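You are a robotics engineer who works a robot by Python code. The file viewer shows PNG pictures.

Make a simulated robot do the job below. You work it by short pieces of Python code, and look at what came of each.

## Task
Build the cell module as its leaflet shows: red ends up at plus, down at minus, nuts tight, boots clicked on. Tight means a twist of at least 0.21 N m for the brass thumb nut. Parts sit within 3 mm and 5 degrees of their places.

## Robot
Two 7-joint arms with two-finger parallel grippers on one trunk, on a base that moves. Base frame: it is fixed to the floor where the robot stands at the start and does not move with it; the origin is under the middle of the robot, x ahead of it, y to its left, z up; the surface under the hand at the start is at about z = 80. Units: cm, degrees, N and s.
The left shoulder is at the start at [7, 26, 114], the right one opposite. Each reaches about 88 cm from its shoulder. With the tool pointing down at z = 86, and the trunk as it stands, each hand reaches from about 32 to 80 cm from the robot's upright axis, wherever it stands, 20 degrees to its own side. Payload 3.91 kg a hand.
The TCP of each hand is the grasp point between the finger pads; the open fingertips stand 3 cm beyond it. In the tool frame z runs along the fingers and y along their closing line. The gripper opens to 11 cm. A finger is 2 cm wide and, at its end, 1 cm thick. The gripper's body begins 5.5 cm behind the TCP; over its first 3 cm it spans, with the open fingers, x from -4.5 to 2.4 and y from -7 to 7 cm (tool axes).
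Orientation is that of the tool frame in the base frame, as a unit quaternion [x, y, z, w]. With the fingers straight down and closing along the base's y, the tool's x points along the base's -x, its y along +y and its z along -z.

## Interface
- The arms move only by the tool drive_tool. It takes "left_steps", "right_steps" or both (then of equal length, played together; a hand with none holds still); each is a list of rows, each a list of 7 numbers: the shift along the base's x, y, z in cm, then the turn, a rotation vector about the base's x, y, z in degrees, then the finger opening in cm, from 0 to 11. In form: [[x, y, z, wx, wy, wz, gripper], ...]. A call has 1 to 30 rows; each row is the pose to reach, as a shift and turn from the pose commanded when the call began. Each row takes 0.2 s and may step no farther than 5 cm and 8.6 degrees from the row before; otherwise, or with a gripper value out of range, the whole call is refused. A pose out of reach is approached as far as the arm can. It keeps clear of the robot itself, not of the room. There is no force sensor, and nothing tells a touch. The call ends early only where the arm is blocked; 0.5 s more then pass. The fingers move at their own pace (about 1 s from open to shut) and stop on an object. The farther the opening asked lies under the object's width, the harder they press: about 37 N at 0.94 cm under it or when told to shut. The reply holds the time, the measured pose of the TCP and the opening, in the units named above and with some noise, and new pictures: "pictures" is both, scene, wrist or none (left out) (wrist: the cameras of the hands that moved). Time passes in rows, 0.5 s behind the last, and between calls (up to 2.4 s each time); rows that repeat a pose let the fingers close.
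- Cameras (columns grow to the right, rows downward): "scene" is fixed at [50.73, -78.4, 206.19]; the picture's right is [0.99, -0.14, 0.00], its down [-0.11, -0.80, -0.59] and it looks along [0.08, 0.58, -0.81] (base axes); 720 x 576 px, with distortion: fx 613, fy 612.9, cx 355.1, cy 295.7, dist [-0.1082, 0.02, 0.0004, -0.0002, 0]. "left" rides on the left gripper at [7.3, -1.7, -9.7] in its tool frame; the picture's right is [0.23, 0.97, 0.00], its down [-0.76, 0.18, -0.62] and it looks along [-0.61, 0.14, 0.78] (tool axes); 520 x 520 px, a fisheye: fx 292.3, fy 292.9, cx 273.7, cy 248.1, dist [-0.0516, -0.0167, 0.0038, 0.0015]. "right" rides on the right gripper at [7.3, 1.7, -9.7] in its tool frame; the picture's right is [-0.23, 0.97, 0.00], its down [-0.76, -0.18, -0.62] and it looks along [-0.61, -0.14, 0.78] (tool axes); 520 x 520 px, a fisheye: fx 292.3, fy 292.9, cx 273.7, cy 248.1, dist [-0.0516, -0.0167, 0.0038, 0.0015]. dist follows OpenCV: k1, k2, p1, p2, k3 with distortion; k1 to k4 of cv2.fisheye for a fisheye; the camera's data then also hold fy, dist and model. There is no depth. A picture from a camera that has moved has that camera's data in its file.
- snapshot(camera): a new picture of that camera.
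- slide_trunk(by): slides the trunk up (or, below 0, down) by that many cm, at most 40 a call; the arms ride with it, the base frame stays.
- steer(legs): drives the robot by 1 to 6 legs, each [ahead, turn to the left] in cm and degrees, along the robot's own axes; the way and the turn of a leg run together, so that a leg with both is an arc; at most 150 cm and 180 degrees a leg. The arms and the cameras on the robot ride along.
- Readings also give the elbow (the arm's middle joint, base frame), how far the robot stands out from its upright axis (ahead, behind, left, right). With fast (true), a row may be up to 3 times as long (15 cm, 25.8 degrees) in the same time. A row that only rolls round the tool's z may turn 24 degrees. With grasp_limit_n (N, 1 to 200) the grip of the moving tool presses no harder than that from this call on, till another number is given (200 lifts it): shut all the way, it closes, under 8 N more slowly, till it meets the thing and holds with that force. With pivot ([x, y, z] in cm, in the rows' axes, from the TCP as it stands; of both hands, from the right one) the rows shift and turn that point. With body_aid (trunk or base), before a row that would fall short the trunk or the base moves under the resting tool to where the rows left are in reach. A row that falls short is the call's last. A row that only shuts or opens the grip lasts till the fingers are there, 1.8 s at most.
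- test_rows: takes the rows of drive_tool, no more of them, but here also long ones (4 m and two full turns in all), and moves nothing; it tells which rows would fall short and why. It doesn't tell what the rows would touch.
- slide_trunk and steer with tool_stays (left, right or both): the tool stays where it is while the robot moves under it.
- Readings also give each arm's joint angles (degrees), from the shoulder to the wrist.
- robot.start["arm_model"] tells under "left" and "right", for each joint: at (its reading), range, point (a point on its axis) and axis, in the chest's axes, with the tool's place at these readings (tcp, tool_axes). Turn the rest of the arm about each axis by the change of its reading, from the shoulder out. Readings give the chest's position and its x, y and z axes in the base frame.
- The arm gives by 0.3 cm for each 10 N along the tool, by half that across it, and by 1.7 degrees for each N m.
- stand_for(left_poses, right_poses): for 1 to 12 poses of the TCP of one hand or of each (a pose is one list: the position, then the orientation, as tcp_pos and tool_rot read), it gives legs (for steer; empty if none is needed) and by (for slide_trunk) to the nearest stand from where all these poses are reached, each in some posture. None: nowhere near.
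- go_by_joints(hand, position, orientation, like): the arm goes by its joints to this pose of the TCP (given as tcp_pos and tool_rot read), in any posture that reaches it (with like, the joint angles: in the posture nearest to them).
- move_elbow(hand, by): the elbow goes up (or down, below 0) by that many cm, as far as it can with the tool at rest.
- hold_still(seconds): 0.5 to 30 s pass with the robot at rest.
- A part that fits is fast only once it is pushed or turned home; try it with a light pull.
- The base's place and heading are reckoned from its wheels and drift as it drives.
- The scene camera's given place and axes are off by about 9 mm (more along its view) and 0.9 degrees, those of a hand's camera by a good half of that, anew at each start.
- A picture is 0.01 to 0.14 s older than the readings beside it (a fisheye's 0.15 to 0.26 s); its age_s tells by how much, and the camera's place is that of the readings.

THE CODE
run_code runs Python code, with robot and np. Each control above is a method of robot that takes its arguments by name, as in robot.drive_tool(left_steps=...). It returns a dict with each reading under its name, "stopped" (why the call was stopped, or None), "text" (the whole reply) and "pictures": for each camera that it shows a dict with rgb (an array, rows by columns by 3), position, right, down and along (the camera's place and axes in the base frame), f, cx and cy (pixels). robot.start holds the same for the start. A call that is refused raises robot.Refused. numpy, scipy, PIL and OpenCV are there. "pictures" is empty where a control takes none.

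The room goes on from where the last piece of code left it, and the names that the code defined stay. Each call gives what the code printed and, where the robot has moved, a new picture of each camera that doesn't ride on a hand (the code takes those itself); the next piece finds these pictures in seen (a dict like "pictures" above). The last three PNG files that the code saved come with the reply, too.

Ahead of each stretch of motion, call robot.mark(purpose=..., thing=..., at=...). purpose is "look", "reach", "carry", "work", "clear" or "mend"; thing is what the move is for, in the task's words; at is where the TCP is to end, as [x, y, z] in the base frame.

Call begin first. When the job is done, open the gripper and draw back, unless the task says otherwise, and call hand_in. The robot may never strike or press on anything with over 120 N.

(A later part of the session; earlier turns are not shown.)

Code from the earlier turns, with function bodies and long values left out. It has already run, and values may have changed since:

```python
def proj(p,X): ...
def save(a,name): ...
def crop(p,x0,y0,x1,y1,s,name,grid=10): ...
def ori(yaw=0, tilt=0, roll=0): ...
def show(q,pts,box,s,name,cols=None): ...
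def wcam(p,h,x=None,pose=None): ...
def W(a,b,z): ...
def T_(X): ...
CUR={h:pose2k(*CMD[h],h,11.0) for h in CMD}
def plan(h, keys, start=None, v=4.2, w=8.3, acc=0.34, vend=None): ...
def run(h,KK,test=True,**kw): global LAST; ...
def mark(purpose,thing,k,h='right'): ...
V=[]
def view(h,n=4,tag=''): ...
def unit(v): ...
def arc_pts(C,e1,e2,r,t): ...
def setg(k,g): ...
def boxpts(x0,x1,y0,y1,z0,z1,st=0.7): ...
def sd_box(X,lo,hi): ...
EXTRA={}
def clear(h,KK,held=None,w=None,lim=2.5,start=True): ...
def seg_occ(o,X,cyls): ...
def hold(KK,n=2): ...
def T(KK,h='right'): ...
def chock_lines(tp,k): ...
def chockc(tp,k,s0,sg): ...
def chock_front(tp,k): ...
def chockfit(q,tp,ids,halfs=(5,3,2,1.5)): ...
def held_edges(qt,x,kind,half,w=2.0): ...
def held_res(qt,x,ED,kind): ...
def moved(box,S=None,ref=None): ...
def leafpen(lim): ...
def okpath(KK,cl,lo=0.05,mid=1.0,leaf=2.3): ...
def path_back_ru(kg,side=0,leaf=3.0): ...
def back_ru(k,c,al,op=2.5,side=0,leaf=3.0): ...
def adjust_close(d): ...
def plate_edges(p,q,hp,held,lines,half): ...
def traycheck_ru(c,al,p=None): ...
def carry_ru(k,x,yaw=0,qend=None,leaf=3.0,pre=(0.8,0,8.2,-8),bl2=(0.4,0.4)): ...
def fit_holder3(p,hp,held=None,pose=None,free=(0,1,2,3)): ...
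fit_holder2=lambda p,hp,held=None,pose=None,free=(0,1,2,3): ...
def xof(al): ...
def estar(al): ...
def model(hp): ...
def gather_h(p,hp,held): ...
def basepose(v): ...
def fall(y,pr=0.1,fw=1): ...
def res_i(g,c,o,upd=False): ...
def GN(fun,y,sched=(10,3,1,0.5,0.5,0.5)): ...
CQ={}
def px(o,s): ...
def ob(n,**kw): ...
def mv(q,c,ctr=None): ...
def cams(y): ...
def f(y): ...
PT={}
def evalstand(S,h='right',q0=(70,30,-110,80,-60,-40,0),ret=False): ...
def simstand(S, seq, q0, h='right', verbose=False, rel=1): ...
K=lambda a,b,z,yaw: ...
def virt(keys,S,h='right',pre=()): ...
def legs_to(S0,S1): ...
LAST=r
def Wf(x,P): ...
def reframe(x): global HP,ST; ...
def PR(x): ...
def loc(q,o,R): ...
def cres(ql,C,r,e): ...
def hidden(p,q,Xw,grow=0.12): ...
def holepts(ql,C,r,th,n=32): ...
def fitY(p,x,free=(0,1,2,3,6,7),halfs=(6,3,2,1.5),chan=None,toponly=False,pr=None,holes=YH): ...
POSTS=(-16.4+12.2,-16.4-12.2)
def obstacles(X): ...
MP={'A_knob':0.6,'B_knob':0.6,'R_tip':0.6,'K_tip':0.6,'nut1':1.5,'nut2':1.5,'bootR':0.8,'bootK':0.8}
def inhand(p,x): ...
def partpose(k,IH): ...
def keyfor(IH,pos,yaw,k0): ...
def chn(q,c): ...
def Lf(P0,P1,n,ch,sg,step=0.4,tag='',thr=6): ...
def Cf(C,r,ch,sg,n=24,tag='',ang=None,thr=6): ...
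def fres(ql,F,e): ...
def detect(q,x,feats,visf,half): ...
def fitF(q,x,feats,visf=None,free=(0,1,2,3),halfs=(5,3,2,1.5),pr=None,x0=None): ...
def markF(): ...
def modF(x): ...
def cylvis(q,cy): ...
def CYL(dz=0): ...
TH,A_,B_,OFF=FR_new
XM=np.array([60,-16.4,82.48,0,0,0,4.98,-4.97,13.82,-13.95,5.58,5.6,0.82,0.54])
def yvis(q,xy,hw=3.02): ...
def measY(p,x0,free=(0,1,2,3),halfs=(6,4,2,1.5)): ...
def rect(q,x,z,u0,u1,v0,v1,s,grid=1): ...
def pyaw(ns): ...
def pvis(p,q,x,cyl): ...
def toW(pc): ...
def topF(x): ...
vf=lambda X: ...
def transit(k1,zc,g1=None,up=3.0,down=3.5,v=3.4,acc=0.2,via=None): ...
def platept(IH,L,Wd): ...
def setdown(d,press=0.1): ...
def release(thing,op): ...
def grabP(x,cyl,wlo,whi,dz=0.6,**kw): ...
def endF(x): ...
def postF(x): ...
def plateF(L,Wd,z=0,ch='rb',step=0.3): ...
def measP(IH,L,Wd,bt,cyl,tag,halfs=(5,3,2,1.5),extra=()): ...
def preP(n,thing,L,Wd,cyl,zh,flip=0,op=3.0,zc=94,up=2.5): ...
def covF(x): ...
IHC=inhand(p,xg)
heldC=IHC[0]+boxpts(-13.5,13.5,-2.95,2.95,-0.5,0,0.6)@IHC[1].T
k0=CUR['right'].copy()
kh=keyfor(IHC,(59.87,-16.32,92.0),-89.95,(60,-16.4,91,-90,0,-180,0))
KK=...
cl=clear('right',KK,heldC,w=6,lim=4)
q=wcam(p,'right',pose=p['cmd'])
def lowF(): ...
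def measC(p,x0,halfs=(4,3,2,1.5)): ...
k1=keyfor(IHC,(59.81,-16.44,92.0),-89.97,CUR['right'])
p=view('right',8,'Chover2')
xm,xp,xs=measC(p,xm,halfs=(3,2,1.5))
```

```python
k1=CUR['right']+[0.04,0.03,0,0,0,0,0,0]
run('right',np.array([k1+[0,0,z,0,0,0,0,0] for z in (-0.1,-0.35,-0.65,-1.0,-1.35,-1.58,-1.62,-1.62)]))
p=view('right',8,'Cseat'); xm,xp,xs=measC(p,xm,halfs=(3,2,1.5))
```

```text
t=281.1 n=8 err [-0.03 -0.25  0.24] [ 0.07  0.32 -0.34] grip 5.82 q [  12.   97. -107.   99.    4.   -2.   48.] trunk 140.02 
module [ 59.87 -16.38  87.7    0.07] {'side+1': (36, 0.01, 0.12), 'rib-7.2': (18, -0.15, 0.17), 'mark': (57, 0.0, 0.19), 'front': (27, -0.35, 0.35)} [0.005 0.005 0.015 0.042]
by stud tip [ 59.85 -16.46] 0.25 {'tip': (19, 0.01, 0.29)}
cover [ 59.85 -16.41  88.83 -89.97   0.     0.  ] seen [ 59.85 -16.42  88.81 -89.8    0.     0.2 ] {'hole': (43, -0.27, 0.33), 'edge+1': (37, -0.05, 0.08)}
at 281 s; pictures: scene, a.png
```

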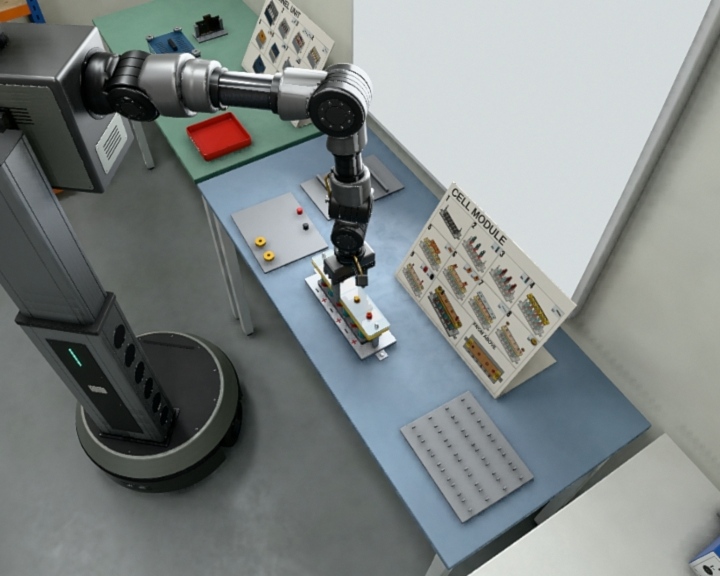

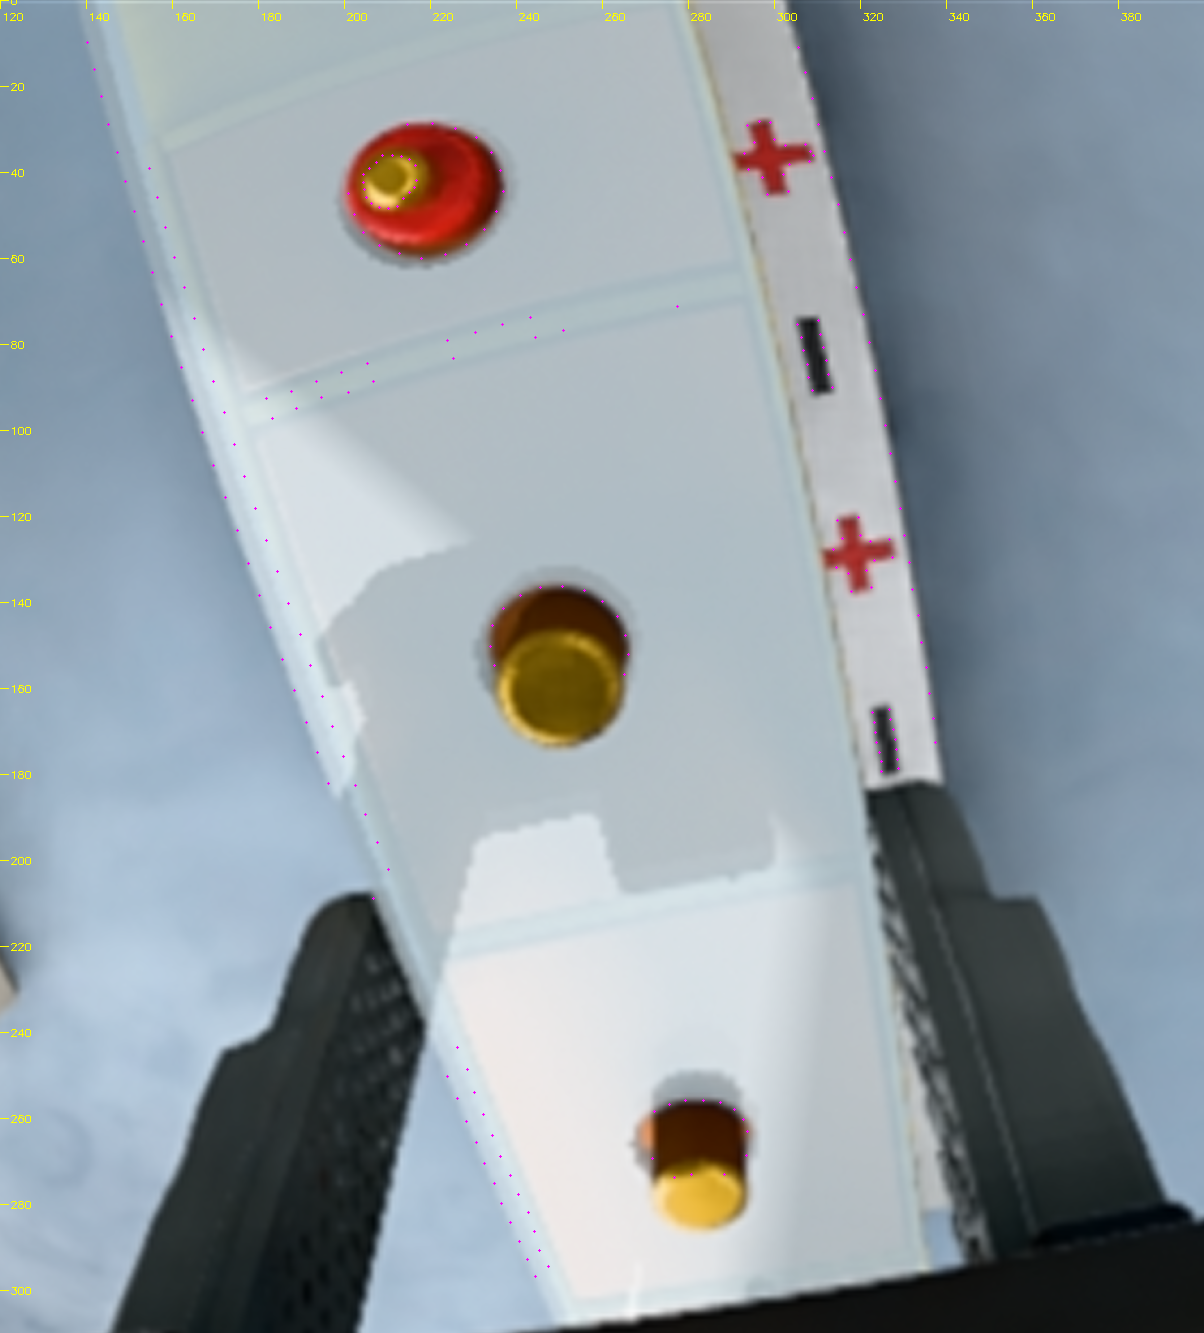

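```python
release('clear cover',6.9)
p=view('right',8,'Crel'); xm,xp,xs=measC(p,xm,halfs=(4,3,2,1.5))
def VT(t,i=-1): 
    v=[v for v in V if v['tag']==t][i]; return v,wcam(v,'right',pose=v['cmd'])
def zoomat(q,X,r,s): 
    u,v=proj(q,W(*X)); return crop(q,int(u)-r,int(v)-r,int(u)+r,int(v)+r,s,None,10)
ims=[zoomat(VT(t)[1],(50.5,14.4,81.7) if t in('Kpre','Khover') else (50.3,8.8,81.7),36,6) for t in ('Apre','Apre2','Kpre','Agrip')]+[zoomat(CQ[55],(50.4,8.5,81.7),18,12),zoomat(CQ[1],(50.4,8.5,81.7),18,12)]
save(np.concatenate([np.concatenate(ims[:3],1),np.concatenate(ims[3:],1)]),'b.png')
```

```text
t=282.0 n=1 err [-0.15 -0.33  0.23] [ 0.07  0.32 -0.34] grip 6.93 q [  12.   97. -107.   99.    4.   -2.   48.] trunk 140.01 
module [ 59.86 -16.33  87.8    0.06] {'side+1': (41, -0.0, 0.16), 'rib0': (4, 0.18, 0.22), 'rib-7.2': (34, -0.22, 0.22), 'mark': (82, 0.0, 0.22), 'front': (28, -0.35, 0.35)} [0.004 0.004 0.013 0.034]
by stud tip [ 59.85 -16.44] 0.26 {'tip': (20, -0.03, 0.4)}
cover [ 59.85 -16.41  88.83 -89.97   0.     0.  ] seen [ 59.83 -16.4   88.86 -89.79   0.     0.24] {'hole': (42, -0.27, 0.34), 'edge+1': (38, -0.04, 0.06)}
at 282 s; pictures: scene, a.png, b.png
```

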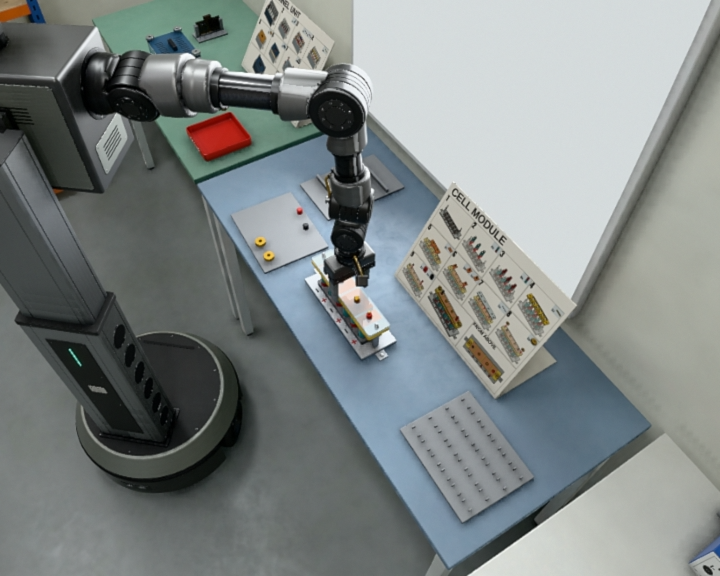

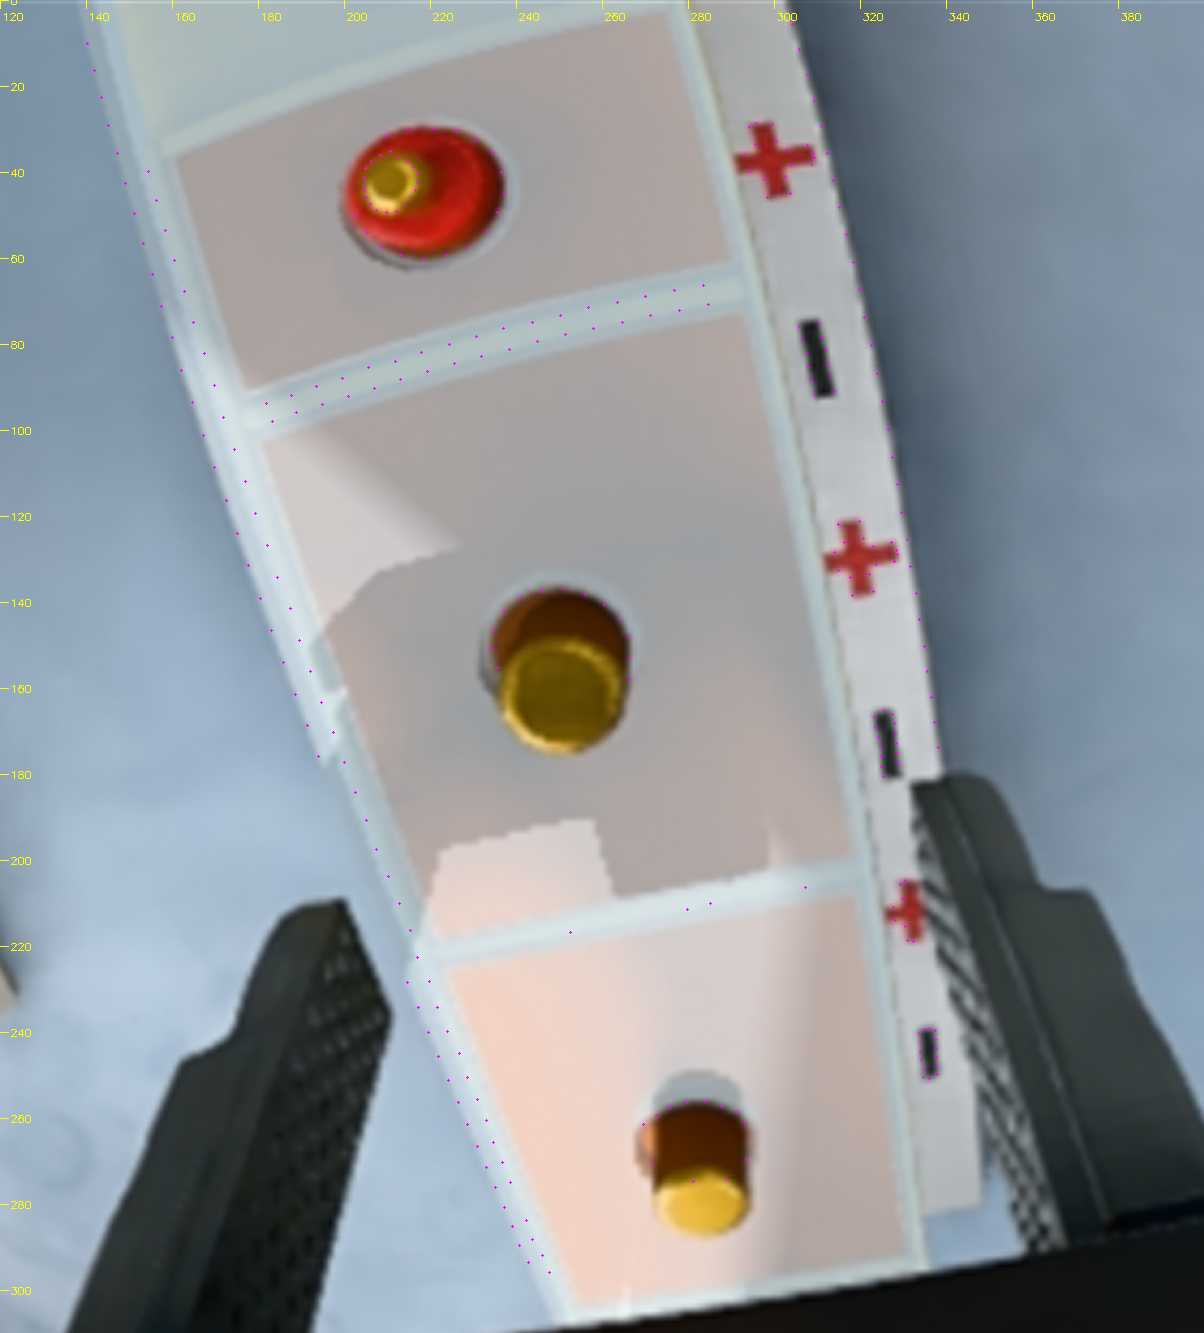

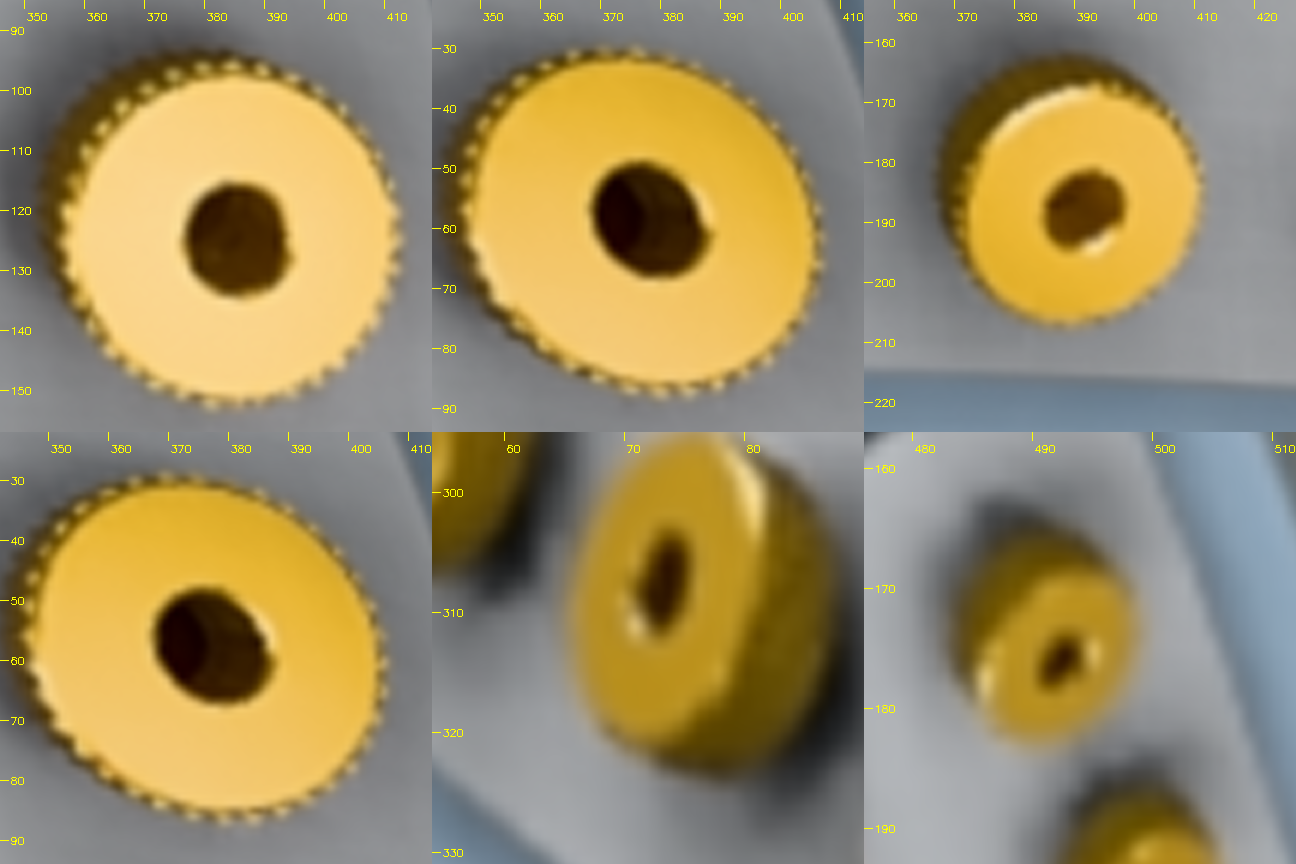

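```python
def cylF(q,x,r,ztop,zbot,ch,sg,tag,n=36,thr=6):
    # outline of an upright cylinder: far half of the top rim, near half of the bottom rim
    c=PR(x)[1].T@(q['position']-PR(x)[0]); a0=np.arctan2(c[1],c[0]); am=np.arccos(min(r/np.hypot(c[0],c[1]),0.99)); t=np.arange(n)*2*np.pi/n-np.pi
    return [Cf([0,0,ztop],r,ch,sg,tag=tag+'top',ang=a0+t[np.abs(t)>am+0.15],thr=thr),Cf([0,0,zbot],r,ch,sg,tag=tag+'bot',ang=a0+t[np.abs(t)<am-0.15],thr=thr)]
def fitnut(v,q,x,free=(0,1,6,7,8),halfs=(6,4,2,1.5),visf=None):
    x=np.array(x,float); FF0=cylF(q,x,x[6],-0.08,-x[7],'rb',-1,'n'); a=[np.arctan2(F['N'][:,1],F['N'][:,0]) for F in FF0]
    mk=lambda x:[Cf([0,0,-0.08],x[6],'rb',-1,tag='top',ang=a[0]),Cf([0,0,-x[7]],x[6],'rb',-1,tag='bot',ang=a[1]),Cf([0,0,0],x[8],'R',1,20,'hole')]
    return fitF(q,x,mk,visf or (lambda X:~hidden(v,q,X)),free=free,halfs=halfs)
ims=[]
for t,pos,z in (('Apre',(50.2,8.8),82.15),('Apre',(50.5,14.45),82.15),('Apre2',(50.3,8.8),82.05),('Apre2',(50.6,14.45),82.05),('Kpre',(50.7,14.6),82.0)):
    v,q_=VT(t); xn,E,st,sd=fitnut(v,q_,[*pos,z,0,0,0,1.42,0.9,0.45]); print(t,xn.round(2),st)
v,q_=VT('Apre'); P=[]; ang=np.arange(24)*np.pi/12
for r,z in ((0.65,0),(0.65,1.6),(0.3,1.6),(0.3,2.5)): P.append(proj(q_,arc_pts(W(63.66,8.21,80.93+z),A_,B_,r,ang)))
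show(q_,P,(120,190,180,250),14,'a.png')
v,q_=VT('Rpre'); P=[]
for r,z in ((0.33,90.13),(0.5,88.06)): P.append(proj(q_,arc_pts(W(60.0,-4.05,z-0.15),A_,B_,r,ang)))
show(q_,P,(470,245,520,305),14,'b.png')
```

```text
Apre [50.29  8.87 82.15  0.    0.    0.    1.41  0.83  0.47] {'top': (19, 0.04, 0.15), 'bot': (12, -0.04, 0.21), 'hole': (18, 0.01, 0.1)}
Apre [50.61 14.5  82.15  0.    0.    0.    1.39  0.93  0.47] {'top': (17, 0.07, 0.12), 'bot': (15, -0.05, 0.11), 'hole': (17, -0.02, 0.11)}
Apre2 [50.43  8.76 82.05  0.    0.    0.    1.41  0.19  0.47] {'top': (19, -0.02, 0.04), 'bot': (12, 0.12, 0.28), 'hole': (20, -0.03, 0.2)}
Apre2 [50.71 14.42 82.05  0.    0.    0.    1.41  0.87  0.46] {'top': (19, 0.08, 0.1), 'bot': (14, -0.03, 0.12), 'hole': (20, 0.02, 0.15)}
Kpre [50.72 14.49 82.    0.    0.    0.    1.41  0.9   0.48] {'top': (17, 0.04, 0.06), 'bot': (13, -0.04, 0.13), 'hole': (17, 0.01, 0.09)}
at 282 s; pictures: a.png, b.png
```

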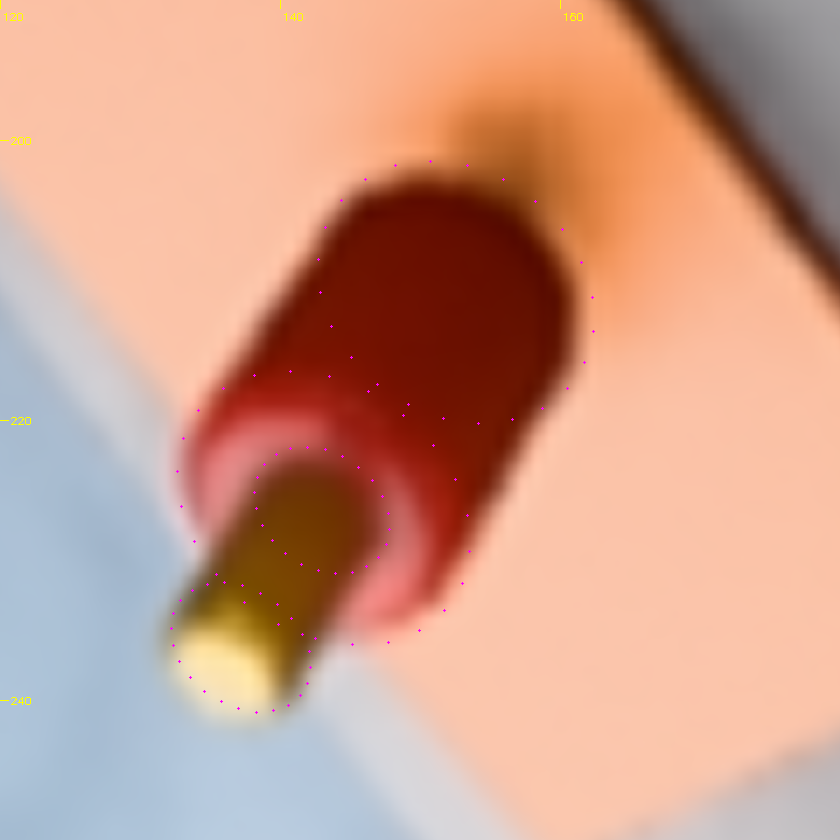

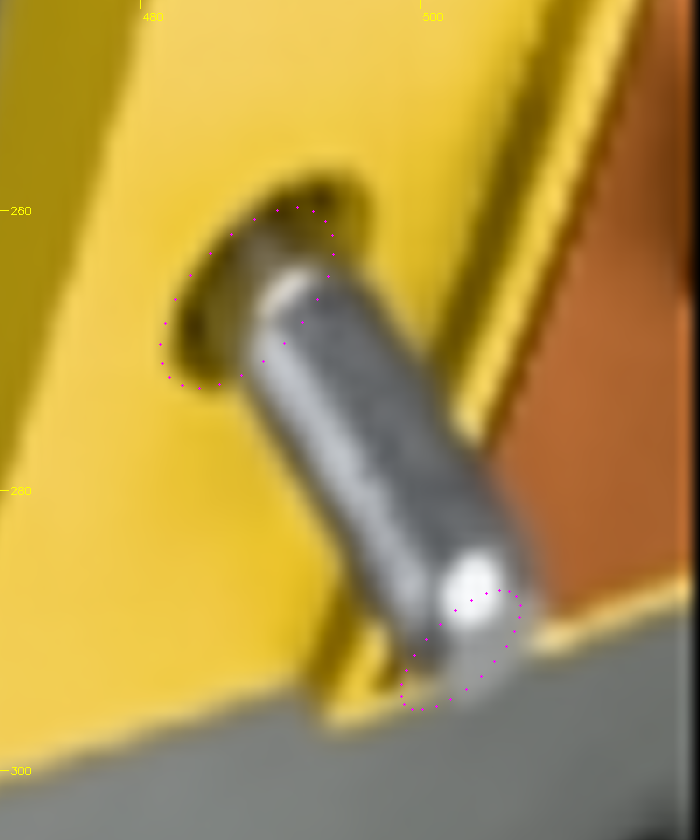

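```python
EXTRA['yellow']=lambda X:sd_box(X,[57,-29.9,86.9],[63,-2.9,89.1]); PT['nut2'][:]=[50.4,8.8,82.05]; PT['nut1'][:]=[50.7,14.45,82.05]
def preN(n,yaw,zc=94.5,up=2.5):
    kg=np.array([*PT[n][:2],83.3,yaw,0,-180,4.2,0]); mark('reach','brass thumb nut',np.r_[kg[:2],81.35,kg[3:]])
    KK=transit(kg,zc,up=up,down=2.5); cl=clear('right',KK[3:],w=max(4.2,CUR['right'][6]),lim=2.5,start=False); print(len(KK),cl); assert all(v[0]>1.5 for k,v in cl.items() if 1<v[1]<len(KK)-9); run('right',KK)
    p=view('right',8,n+'pre'); q=wcam(p,'right',pose=p['cmd'])
    x,E,st,sd=fitnut(p,q,[*PT[n],0,0,0,1.41,0.9,0.47],free=(0,1,2),halfs=(8,5,3,2,1.5)); print(x.round(2),st,sd.round(2)); show(q,E,(130,80,400,310),4.3,'a.png'); return x
xN=preN('nut2',25)
```

```text
23 {('finger', 'parts'): (1.28, 17.0), ('finger', 'mat'): (2.35, 19.0)}
t=286.7 n=23 err [-0.08 -0.24 -0.01] [-0.11  0.34 -0.21] grip 4.25 q [ 14.  74. -79. 121. -35. -42. -43.] trunk 139.93 
[50.36  8.74 81.92  0.    0.    0.    1.41  0.9   0.47] {'top': (19, 0.05, 0.09), 'bot': (14, -0.01, 0.12), 'hole': (19, -0.13, 0.46)} [0.03 0.01 0.05]
at 287 s; pictures: scene, a.png
```

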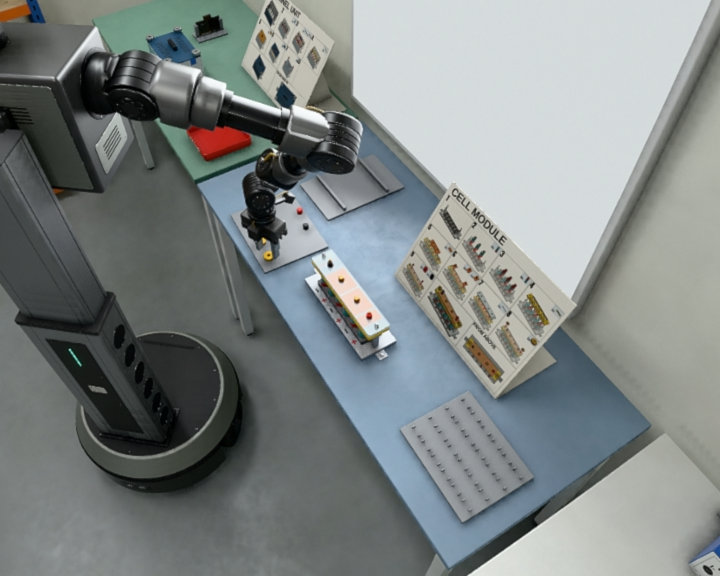

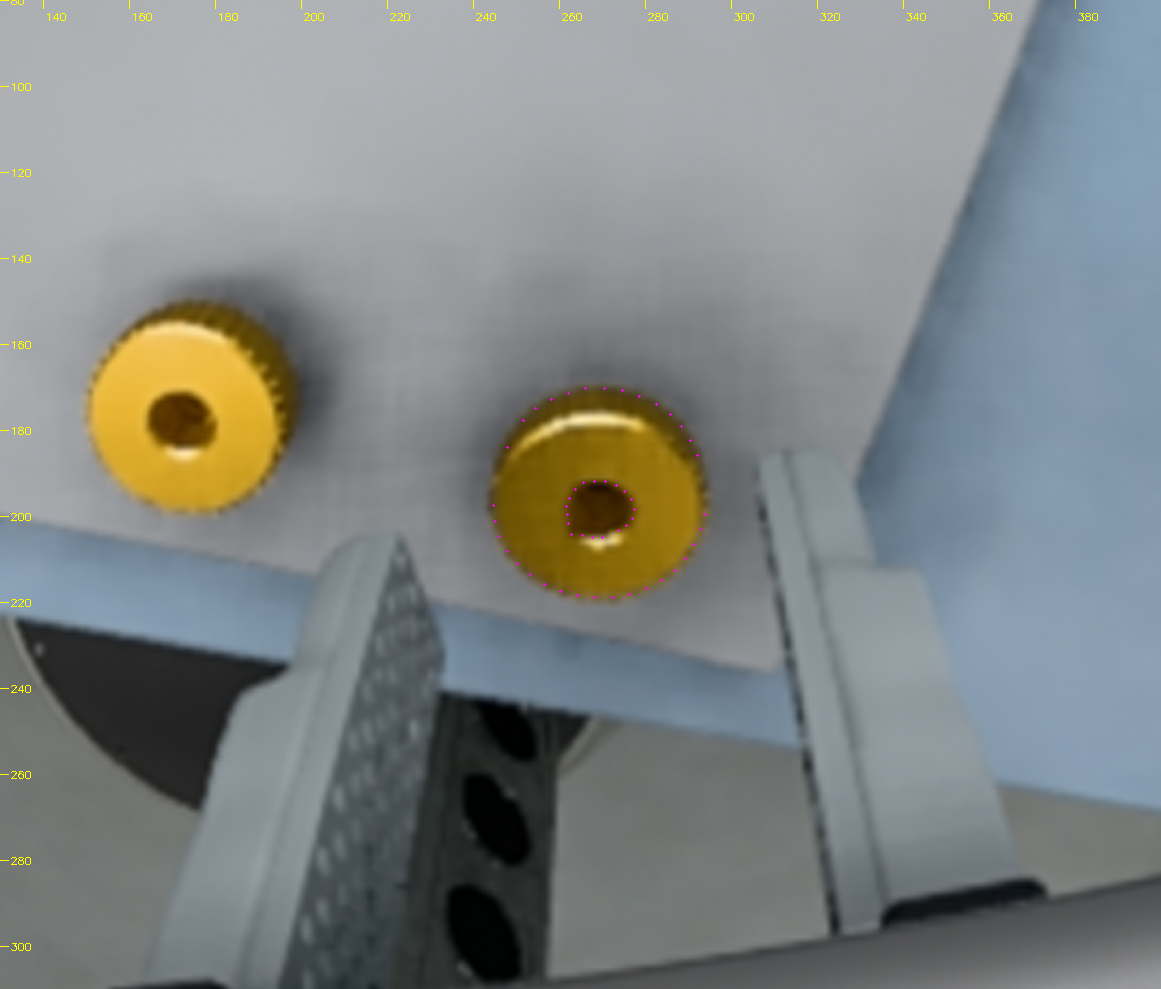

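```python
def grabN(x,depth=0.7,**kw):
    k0=CUR['right'].copy(); kg=k0.copy(); kg[:3]=[x[0],x[1],x[2]-depth]; D=kg-k0; Dz=np.zeros(8); Dz[2]=D[2]; D[2]=0
    KK=np.array([k0+D*s+Dz*t for s,t in ((0.6,0.15),(1,0.5),(1,0.85),(1,1),(1,1))]+[setg(kg,0)]); r=run('right',KK,**kw)
    p=view('right',8,'Ngrip'); q=wcam(p,'right',pose=p['cmd'])
    x2,E,st,sd=fitnut(p,q,x,free=(0,1,2),halfs=(4,3,2,1.5)); IH=inhand(p,x2); print(x2.round(2),st,sd.round(2),IH[0].round(2)); show(q,E,(200,150,340,270),9,'b.png'); return IH
xN[:3]=[50.39,8.75,81.98]
IHN=grabN(xN,grasp_limit_n=16); print(LAST['text'])
```

```text
t=289.3 n=6 err [-0.09 -0.21  0.18] [-0.11  0.46 -0.21] grip 2.54 q [ 13.  72. -79. 117. -32. -41. -46.] trunk 139.93 
[50.24  8.7  81.95  0.    0.    0.    1.41  0.9   0.47] {'top': (8, -0.01, 0.05), 'bot': (10, 0.02, 0.11), 'hole': (17, -0.11, 0.39)} [0.03 0.01 0.05] [-0.15 -0.02  2.33]
time_s: 289.3
left_tcp_pos: [-17.57, 85.03, 134.87]
left_tool_rot: [-0.615, 0.788, 0.0, 0.0]
left_grip_width: 11.02
left_joint angles: [128.7, 26.3, -120.5, 84.0, -83.2, 35.0, 140.3]
left_elbow: [-34.16, 67.37, 160.72]
right_tcp_pos: [41.24, 29.84, 84.46]
right_tool_rot: [0.903, 0.429, -0.004, 0.001]
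right_grip_width: 2.54
right_joint angles: [12.9, 72.3, -78.9, 117.1, -32.2, -40.9, -45.8]
right_elbow: [58.09, 19.08, 126.07]
right joints allow a turn about the tool's z of: [220.0, -120.0]
trunk travel left (down, up): [-91.1, 2.9]
robot x, y, heading: [-3.89, 23.22, 75.9]
stands out: [62.1, 28.4, 48.7, 68.4]
chest position: [-3.86, 23.26, 139.93]
chest axes: [[0.2413, 0.9704, -0.0001], [-0.9704, 0.2413, 0.0001], [0.0001, 0.0001, 1.0]]
at 289 s; pictures: scene, b.png
```

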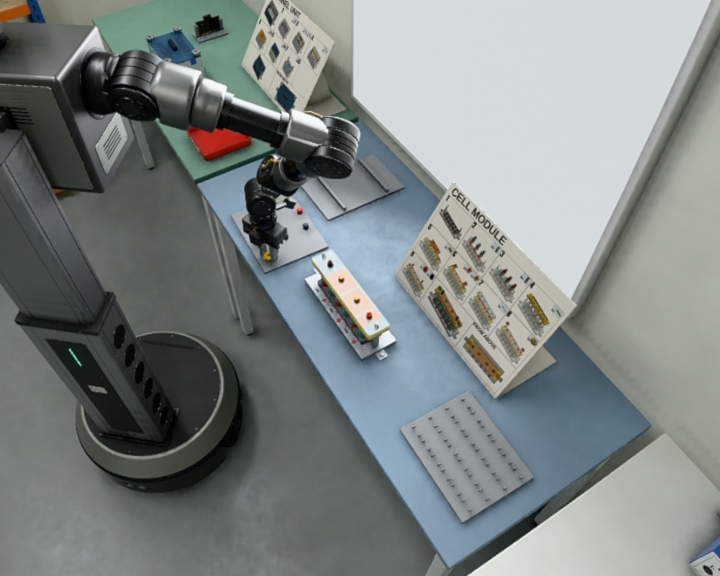

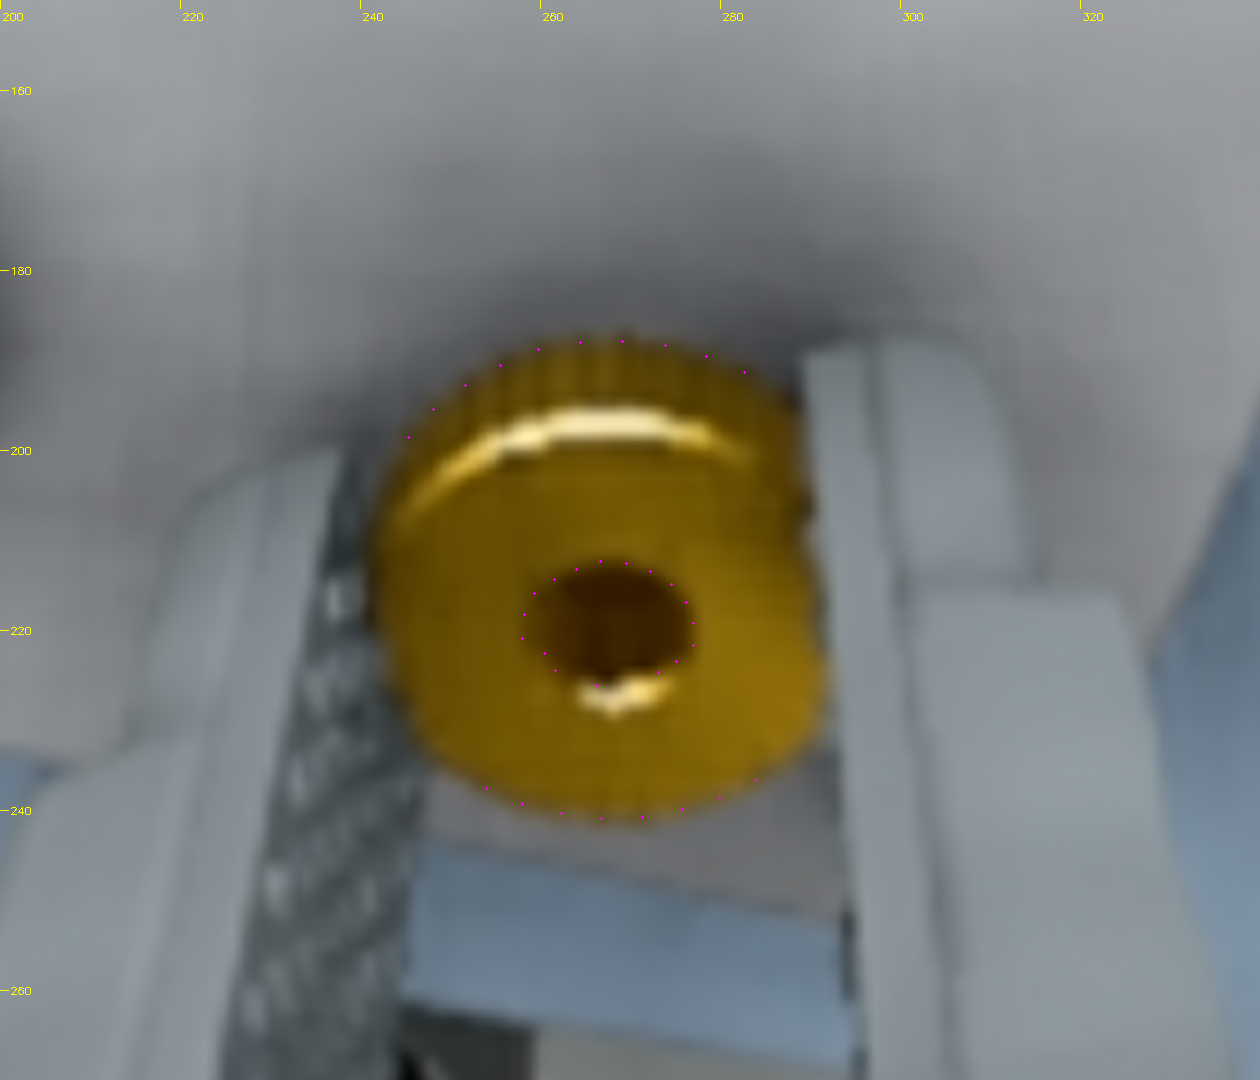

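```python
for t in ('nut2pre','Ngrip'):
    v,q_=VT(t)
    for z in (81.85,82.0,82.15):
        out=[]
        for pos in ((50.35,8.75),(50.65,14.42)):
            xn,E,st,sd=fitnut(v,q_,[*pos,z,0,0,0,1.41,0.9,0.47],free=(0,1),halfs=(6,4,2,1.5)); out.append(xn[:2])
        print(t,z,np.round(out,2).tolist(),np.linalg.norm(out[0]-out[1]).round(3),(out[1]-out[0]).round(2))
    xn,E,st,sd=fitnut(v,q_,[50.65,14.42,82,0,0,0,1.41,0.9,0.47],free=(0,1,2),halfs=(6,4,2,1.5)); print('  nut1 free',xn[:3].round(2),st)
```

```text
nut2pre 81.85 [[50.32, 8.73], [50.63, 14.53]] 5.813 [0.3 5.8]
nut2pre 82.0 [[50.4, 8.74], [50.7, 14.49]] 5.752 [0.3  5.74]
nut2pre 82.15 [[50.48, 8.76], [50.78, 14.44]] 5.693 [0.29 5.69]
  nut1 free [50.7  14.49 82.  ] {'top': (19, -0.01, 0.09), 'bot': (15, -0.01, 0.09), 'hole': (18, 0.05, 0.27)}
Ngrip 81.85 [[50.18, 8.69], [50.52, 14.43]] 5.746 [0.34 5.74]
Ngrip 82.0 [[50.27, 8.7], [50.61, 14.38]] 5.684 [0.33 5.67]
Ngrip 82.15 [[50.36, 8.72], [50.7, 14.33]] 5.624 [0.34 5.61]
  nut1 free [50.6  14.38 81.99] {'top': (19, -0.01, 0.13), 'bot': (15, -0.03, 0.12), 'hole': (17, 0.17, 0.23)}
at 289 s; pictures: none, as the robot has not moved
```

```python
IHN=(np.array([-0.11,-0.01,2.27]),IHN[1]); del MP['nut2']
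def nutkey(pos,yaw,ih=None):
    ih=IHN[0] if ih is None else ih; R=ori(yaw,0,-180); o=R@(ih-[0,0,3]); return np.array([pos[0]-o@A_,pos[1]-o@B_,pos[2]-o[2],yaw,0,-180,0,0])
nutpts=np.array([[1.4*np.cos(a),1.4*np.sin(a),z] for a in np.arange(12)*np.pi/6 for z in (2.3,3.2)]+[[0.8*np.cos(a),0.8*np.sin(a),3.8] for a in np.arange(12)*np.pi/6])
kh=nutkey((59.9,-4.05,92.15),120); mark('carry','brass thumb nut',kh-[0,0,0.8,0,0,0,0,0])
KK=transit(kh,95,up=3,down=1.8); cl=clear('right',KK,nutpts,w=2.6,lim=2.5); print(len(KK),cl,T(KK)); assert all(v[0]>2 for k,v in cl.items() if 3<v[1]<len(KK)-7)
run('right',KK); print([l for l in LAST['text'].split('\n') if 'allow' in l])
p=view('right',8,'Nhover'); q=wcam(p,'right',pose=p['cmd']); crop(q,150,60,400,320,4.8,'a.png',20)
```

```text
21 {('finger', 'table'): (1.28, 0.0), ('finger', 'mat'): (0.33, 0.0), ('finger', 'parts'): (1.8, 0.0), ('held', 'table'): (0.48, 0.0), ('held', 'mat'): (-0.47, 0.0), ('held', 'post'): (0.51, 19.0), ('held', 'knobs'): (1.75, 21.0), ('finger', 'post'): (1.62, 19.0), ('finger', 'knobs'): (1.8, 19.0), ('held', 'yellow'): (1.52, 19.0), ('finger', 'yellow'): (2.32, 19.0)} every row is in reach
t=293.7 n=21 err [-0.04 -0.14  0.15] [-0.17  0.16 -0.36] grip 2.54 q [  12.   99.  -83.  117.  -20.  -16. -153.] trunk 139.93 
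["right joints allow a turn about the tool's z of: [320.0, -20.0]"]
at 294 s; pictures: scene, a.png
```

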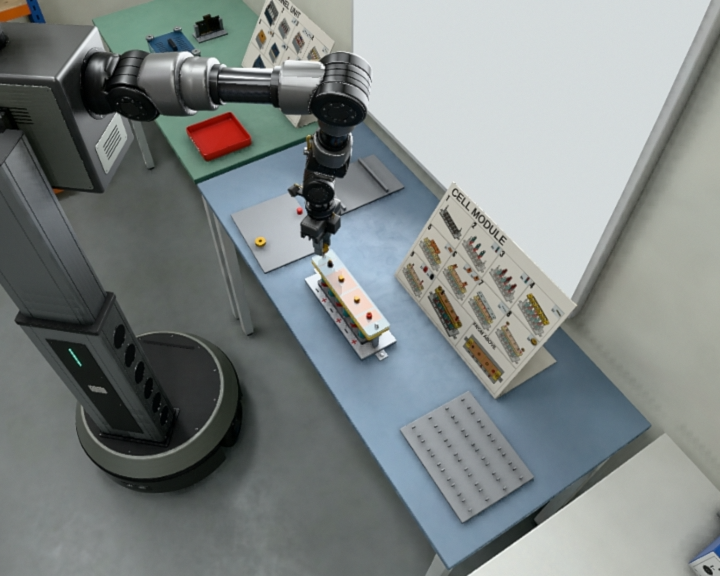

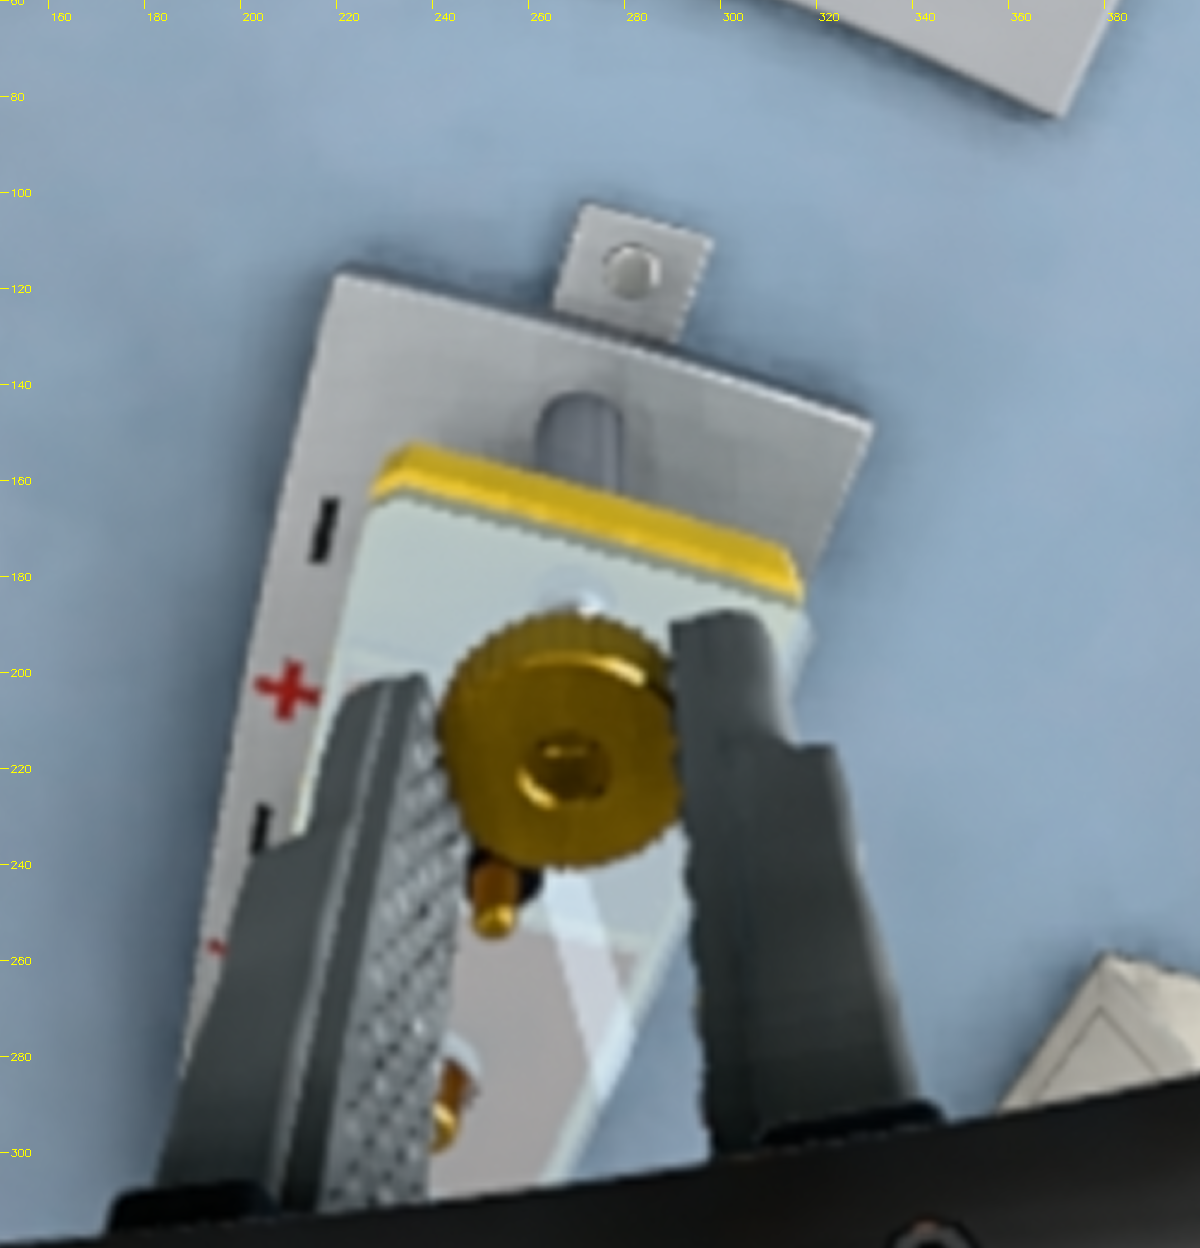

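```python
def boxocc(q,X,lo,hi):
    c=T_(q['position']); d=T_(X)-c; t0=(np.array(lo)-c)/d; t1=(np.array(hi)-c)/d; a=np.minimum(t0,t1).max(1); b=np.maximum(t0,t1).min(1); return (a<b)&(a<0.995)&(b>0)
BASEF=[F for F in modF(XM) if F['tag'] in ('mark','back','front','left','right')]+[Lf([-1.4,s*13.9,-1.286],[1.4,s*13.9,-1.286],[0,s,0],'R',-1,0.5,'x',1e9) for s in (1,)]
def measN(p,side,x0=None,nut=None,halfs=(5,3,2,1.5),pic='a.png'):
    q=wcam(p,'right',pose=p['cmd']); x0=np.array([59.9,-16.3,82.35,0,0,0]) if x0 is None else np.array(x0[:6]); d0=x0[:3]-[60,-16.4,82.48]
    cy=[(60+d0[0],b+d0[1],1.5,89,92.5) for b in POSTS[side<0:][:1]]
    vf=lambda X:~hidden(p,q,X)&~boxocc(q,X,np.array([57,-29.9,86.9])+d0,np.array([63,-2.9,89.15])+d0)&~boxocc(q,X,np.array([56.8,-27.2,81.25])+d0,np.array([63.2,-5.6,82.5])+d0)&~seg_occ(q['position'],X,cy)
    xm,E,st,sd=fitF(q,x0,BASEF,vf,halfs=halfs,pr=np.array([0,0,3,1,0,0])); print(' module',xm[:4].round(2),st,sd.round(3))
    o,R=PR(xm); post=T_(o+R@[0,side*12.2,0]); xp=np.r_[post[:2],xm[2]-1.286,0,0,0]
    FF=cylF(q,xp,0.65,0,0,None,0,'foot',36,3)[1:]; c=T_(q['position'])-xp[:3]; n=unit(np.array([-c[1],c[0],0])); FF+=[Lf(s*0.65*n+[0,0,0.3],s*0.65*n+[0,0,4],s*n,None,0,0.25,'sil%+d'%s,3) for s in (-1,1)]
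    E2=[]
    try: xf,E2,st,sd=fitF(q,xp,FF,vf,free=(0,1),halfs=(3,2,1.5)); print(' post by model',post[:2].round(2),'by foot',xf[:2].round(2),st)
    except Exception as e: print(' post by model',post[:2].round(2))
    show(q,E+E2,(130,40,400,320),4.4,pic); return xm,post
xm,post=measN(p,1)
xn,E,st,sd=fitnut(p,q,[59.9,-4.05,92.15,0,0,0,1.41,0.9,0.47],free=(0,1),halfs=(3,2,1.5)); print('nut',xn[:3].round(2),st)
```

```text
module [ 59.98 -16.18  82.22   0.09] {'mark': (42, 0.01, 0.19), 'back': (6, -0.2, 0.2), 'front': (34, -0.1, 0.18), 'left': (12, 0.23, 0.32)} [0.013 0.023 0.057 0.086]
 post by model [59.96 -3.98] by foot [59.85 -4.04] {'footbot': (14, 0.01, 0.21), 'sil-1': (10, 0.12, 0.12), 'sil+1': (7, 0.85, 0.85)}
nut [59.93 -4.06 92.15] {'top': (8, -0.64, 0.64), 'bot': (10, -0.12, 0.2), 'hole': (17, -0.13, 0.32)}
at 294 s; pictures: a.png
```

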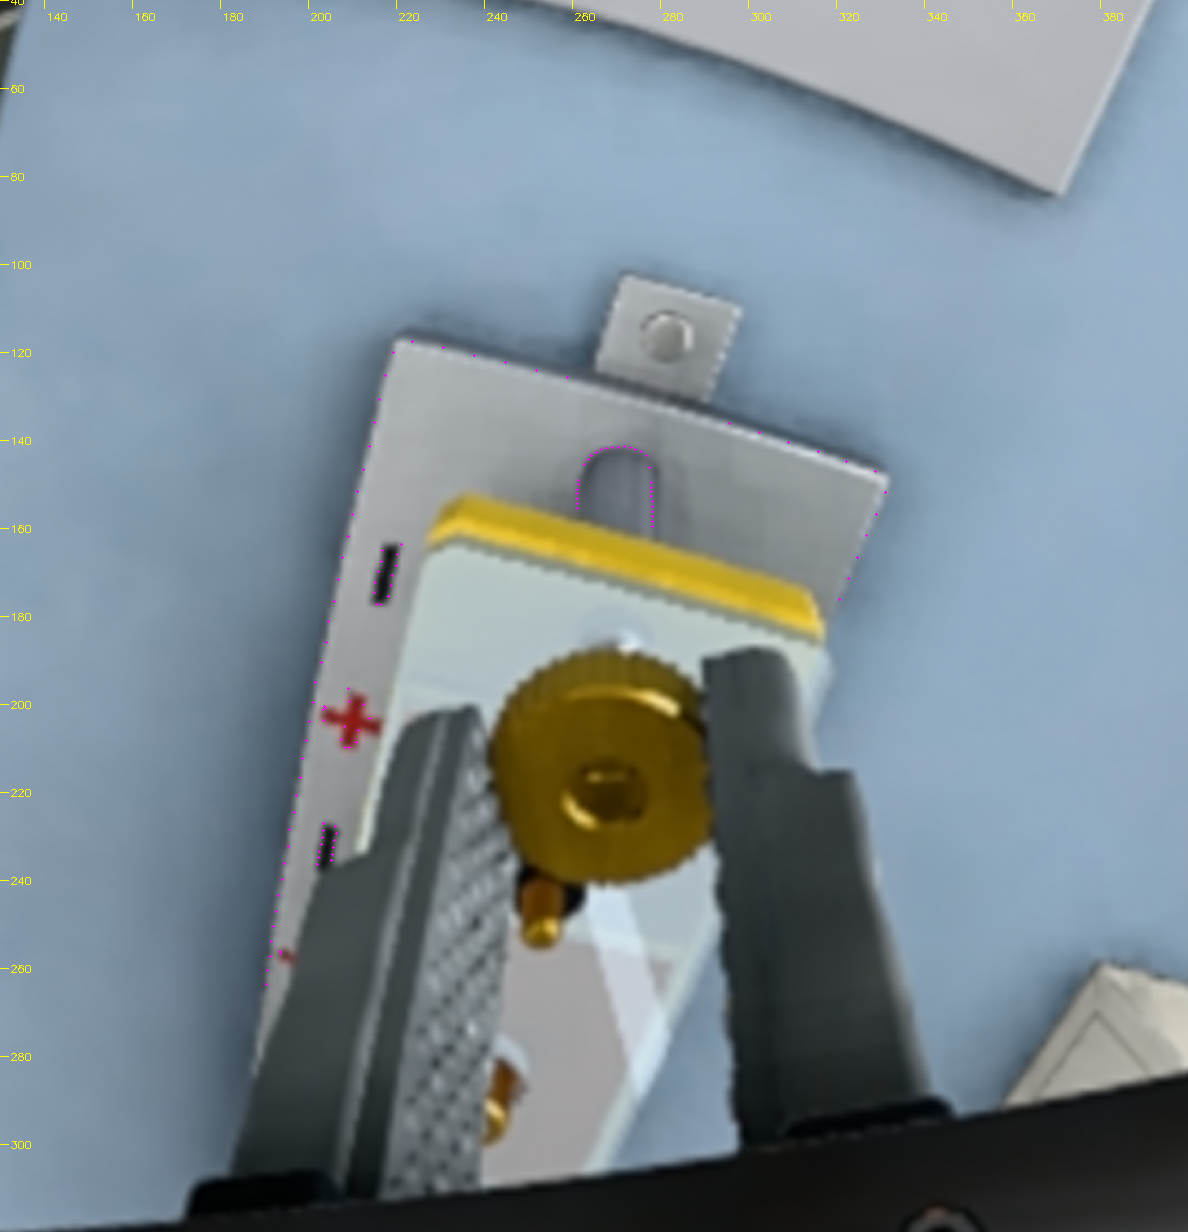

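```python
PC=np.array([59.93,-4.0]); k1=nutkey((*PC,92.15),120)
run('right',np.array([k1+[0,0,z,0,0,0,0,0] for z in (-0.1,-0.35,-0.65,-0.9,-1.1,-1.1,-1.1)]))
p=view('right',8,'Non'); q=wcam(p,'right',pose=p['cmd']); xm,post=measN(p,1,xm,halfs=(4,3,2,1.5))
xn,E,st,sd=fitnut(p,q,[*PC,91.05,0,0,0,1.41,0.9,0.47],free=(0,1),halfs=(3,2,1.5)); print('nut',xn[:3].round(2),st)
```

```text
t=295.4 n=7 err [-0.17 -0.22  0.43] [-0.25  0.07 -0.36] grip 2.54 q [  12.   98.  -83.  116.  -19.  -17. -153.] trunk 140.05 
 module [ 59.95 -16.19  81.86   0.1 ] {'mark': (40, -0.01, 0.22), 'back': (5, -0.36, 0.36), 'front': (35, -0.09, 0.15), 'left': (12, 0.23, 0.32)} [0.013 0.027 0.062 0.086]
 post by model [59.93 -3.99] by foot [59.81 -4.04] {'footbot': (14, 0.01, 0.24), 'sil-1': (10, 0.03, 0.03), 'sil+1': (7, 0.71, 0.71)}
nut [59.97 -4.02 91.05] {'top': (7, -0.28, 0.52), 'bot': (10, -0.19, 0.19), 'hole': (17, 0.09, 0.53)}
at 295 s; pictures: scene, a.png
```

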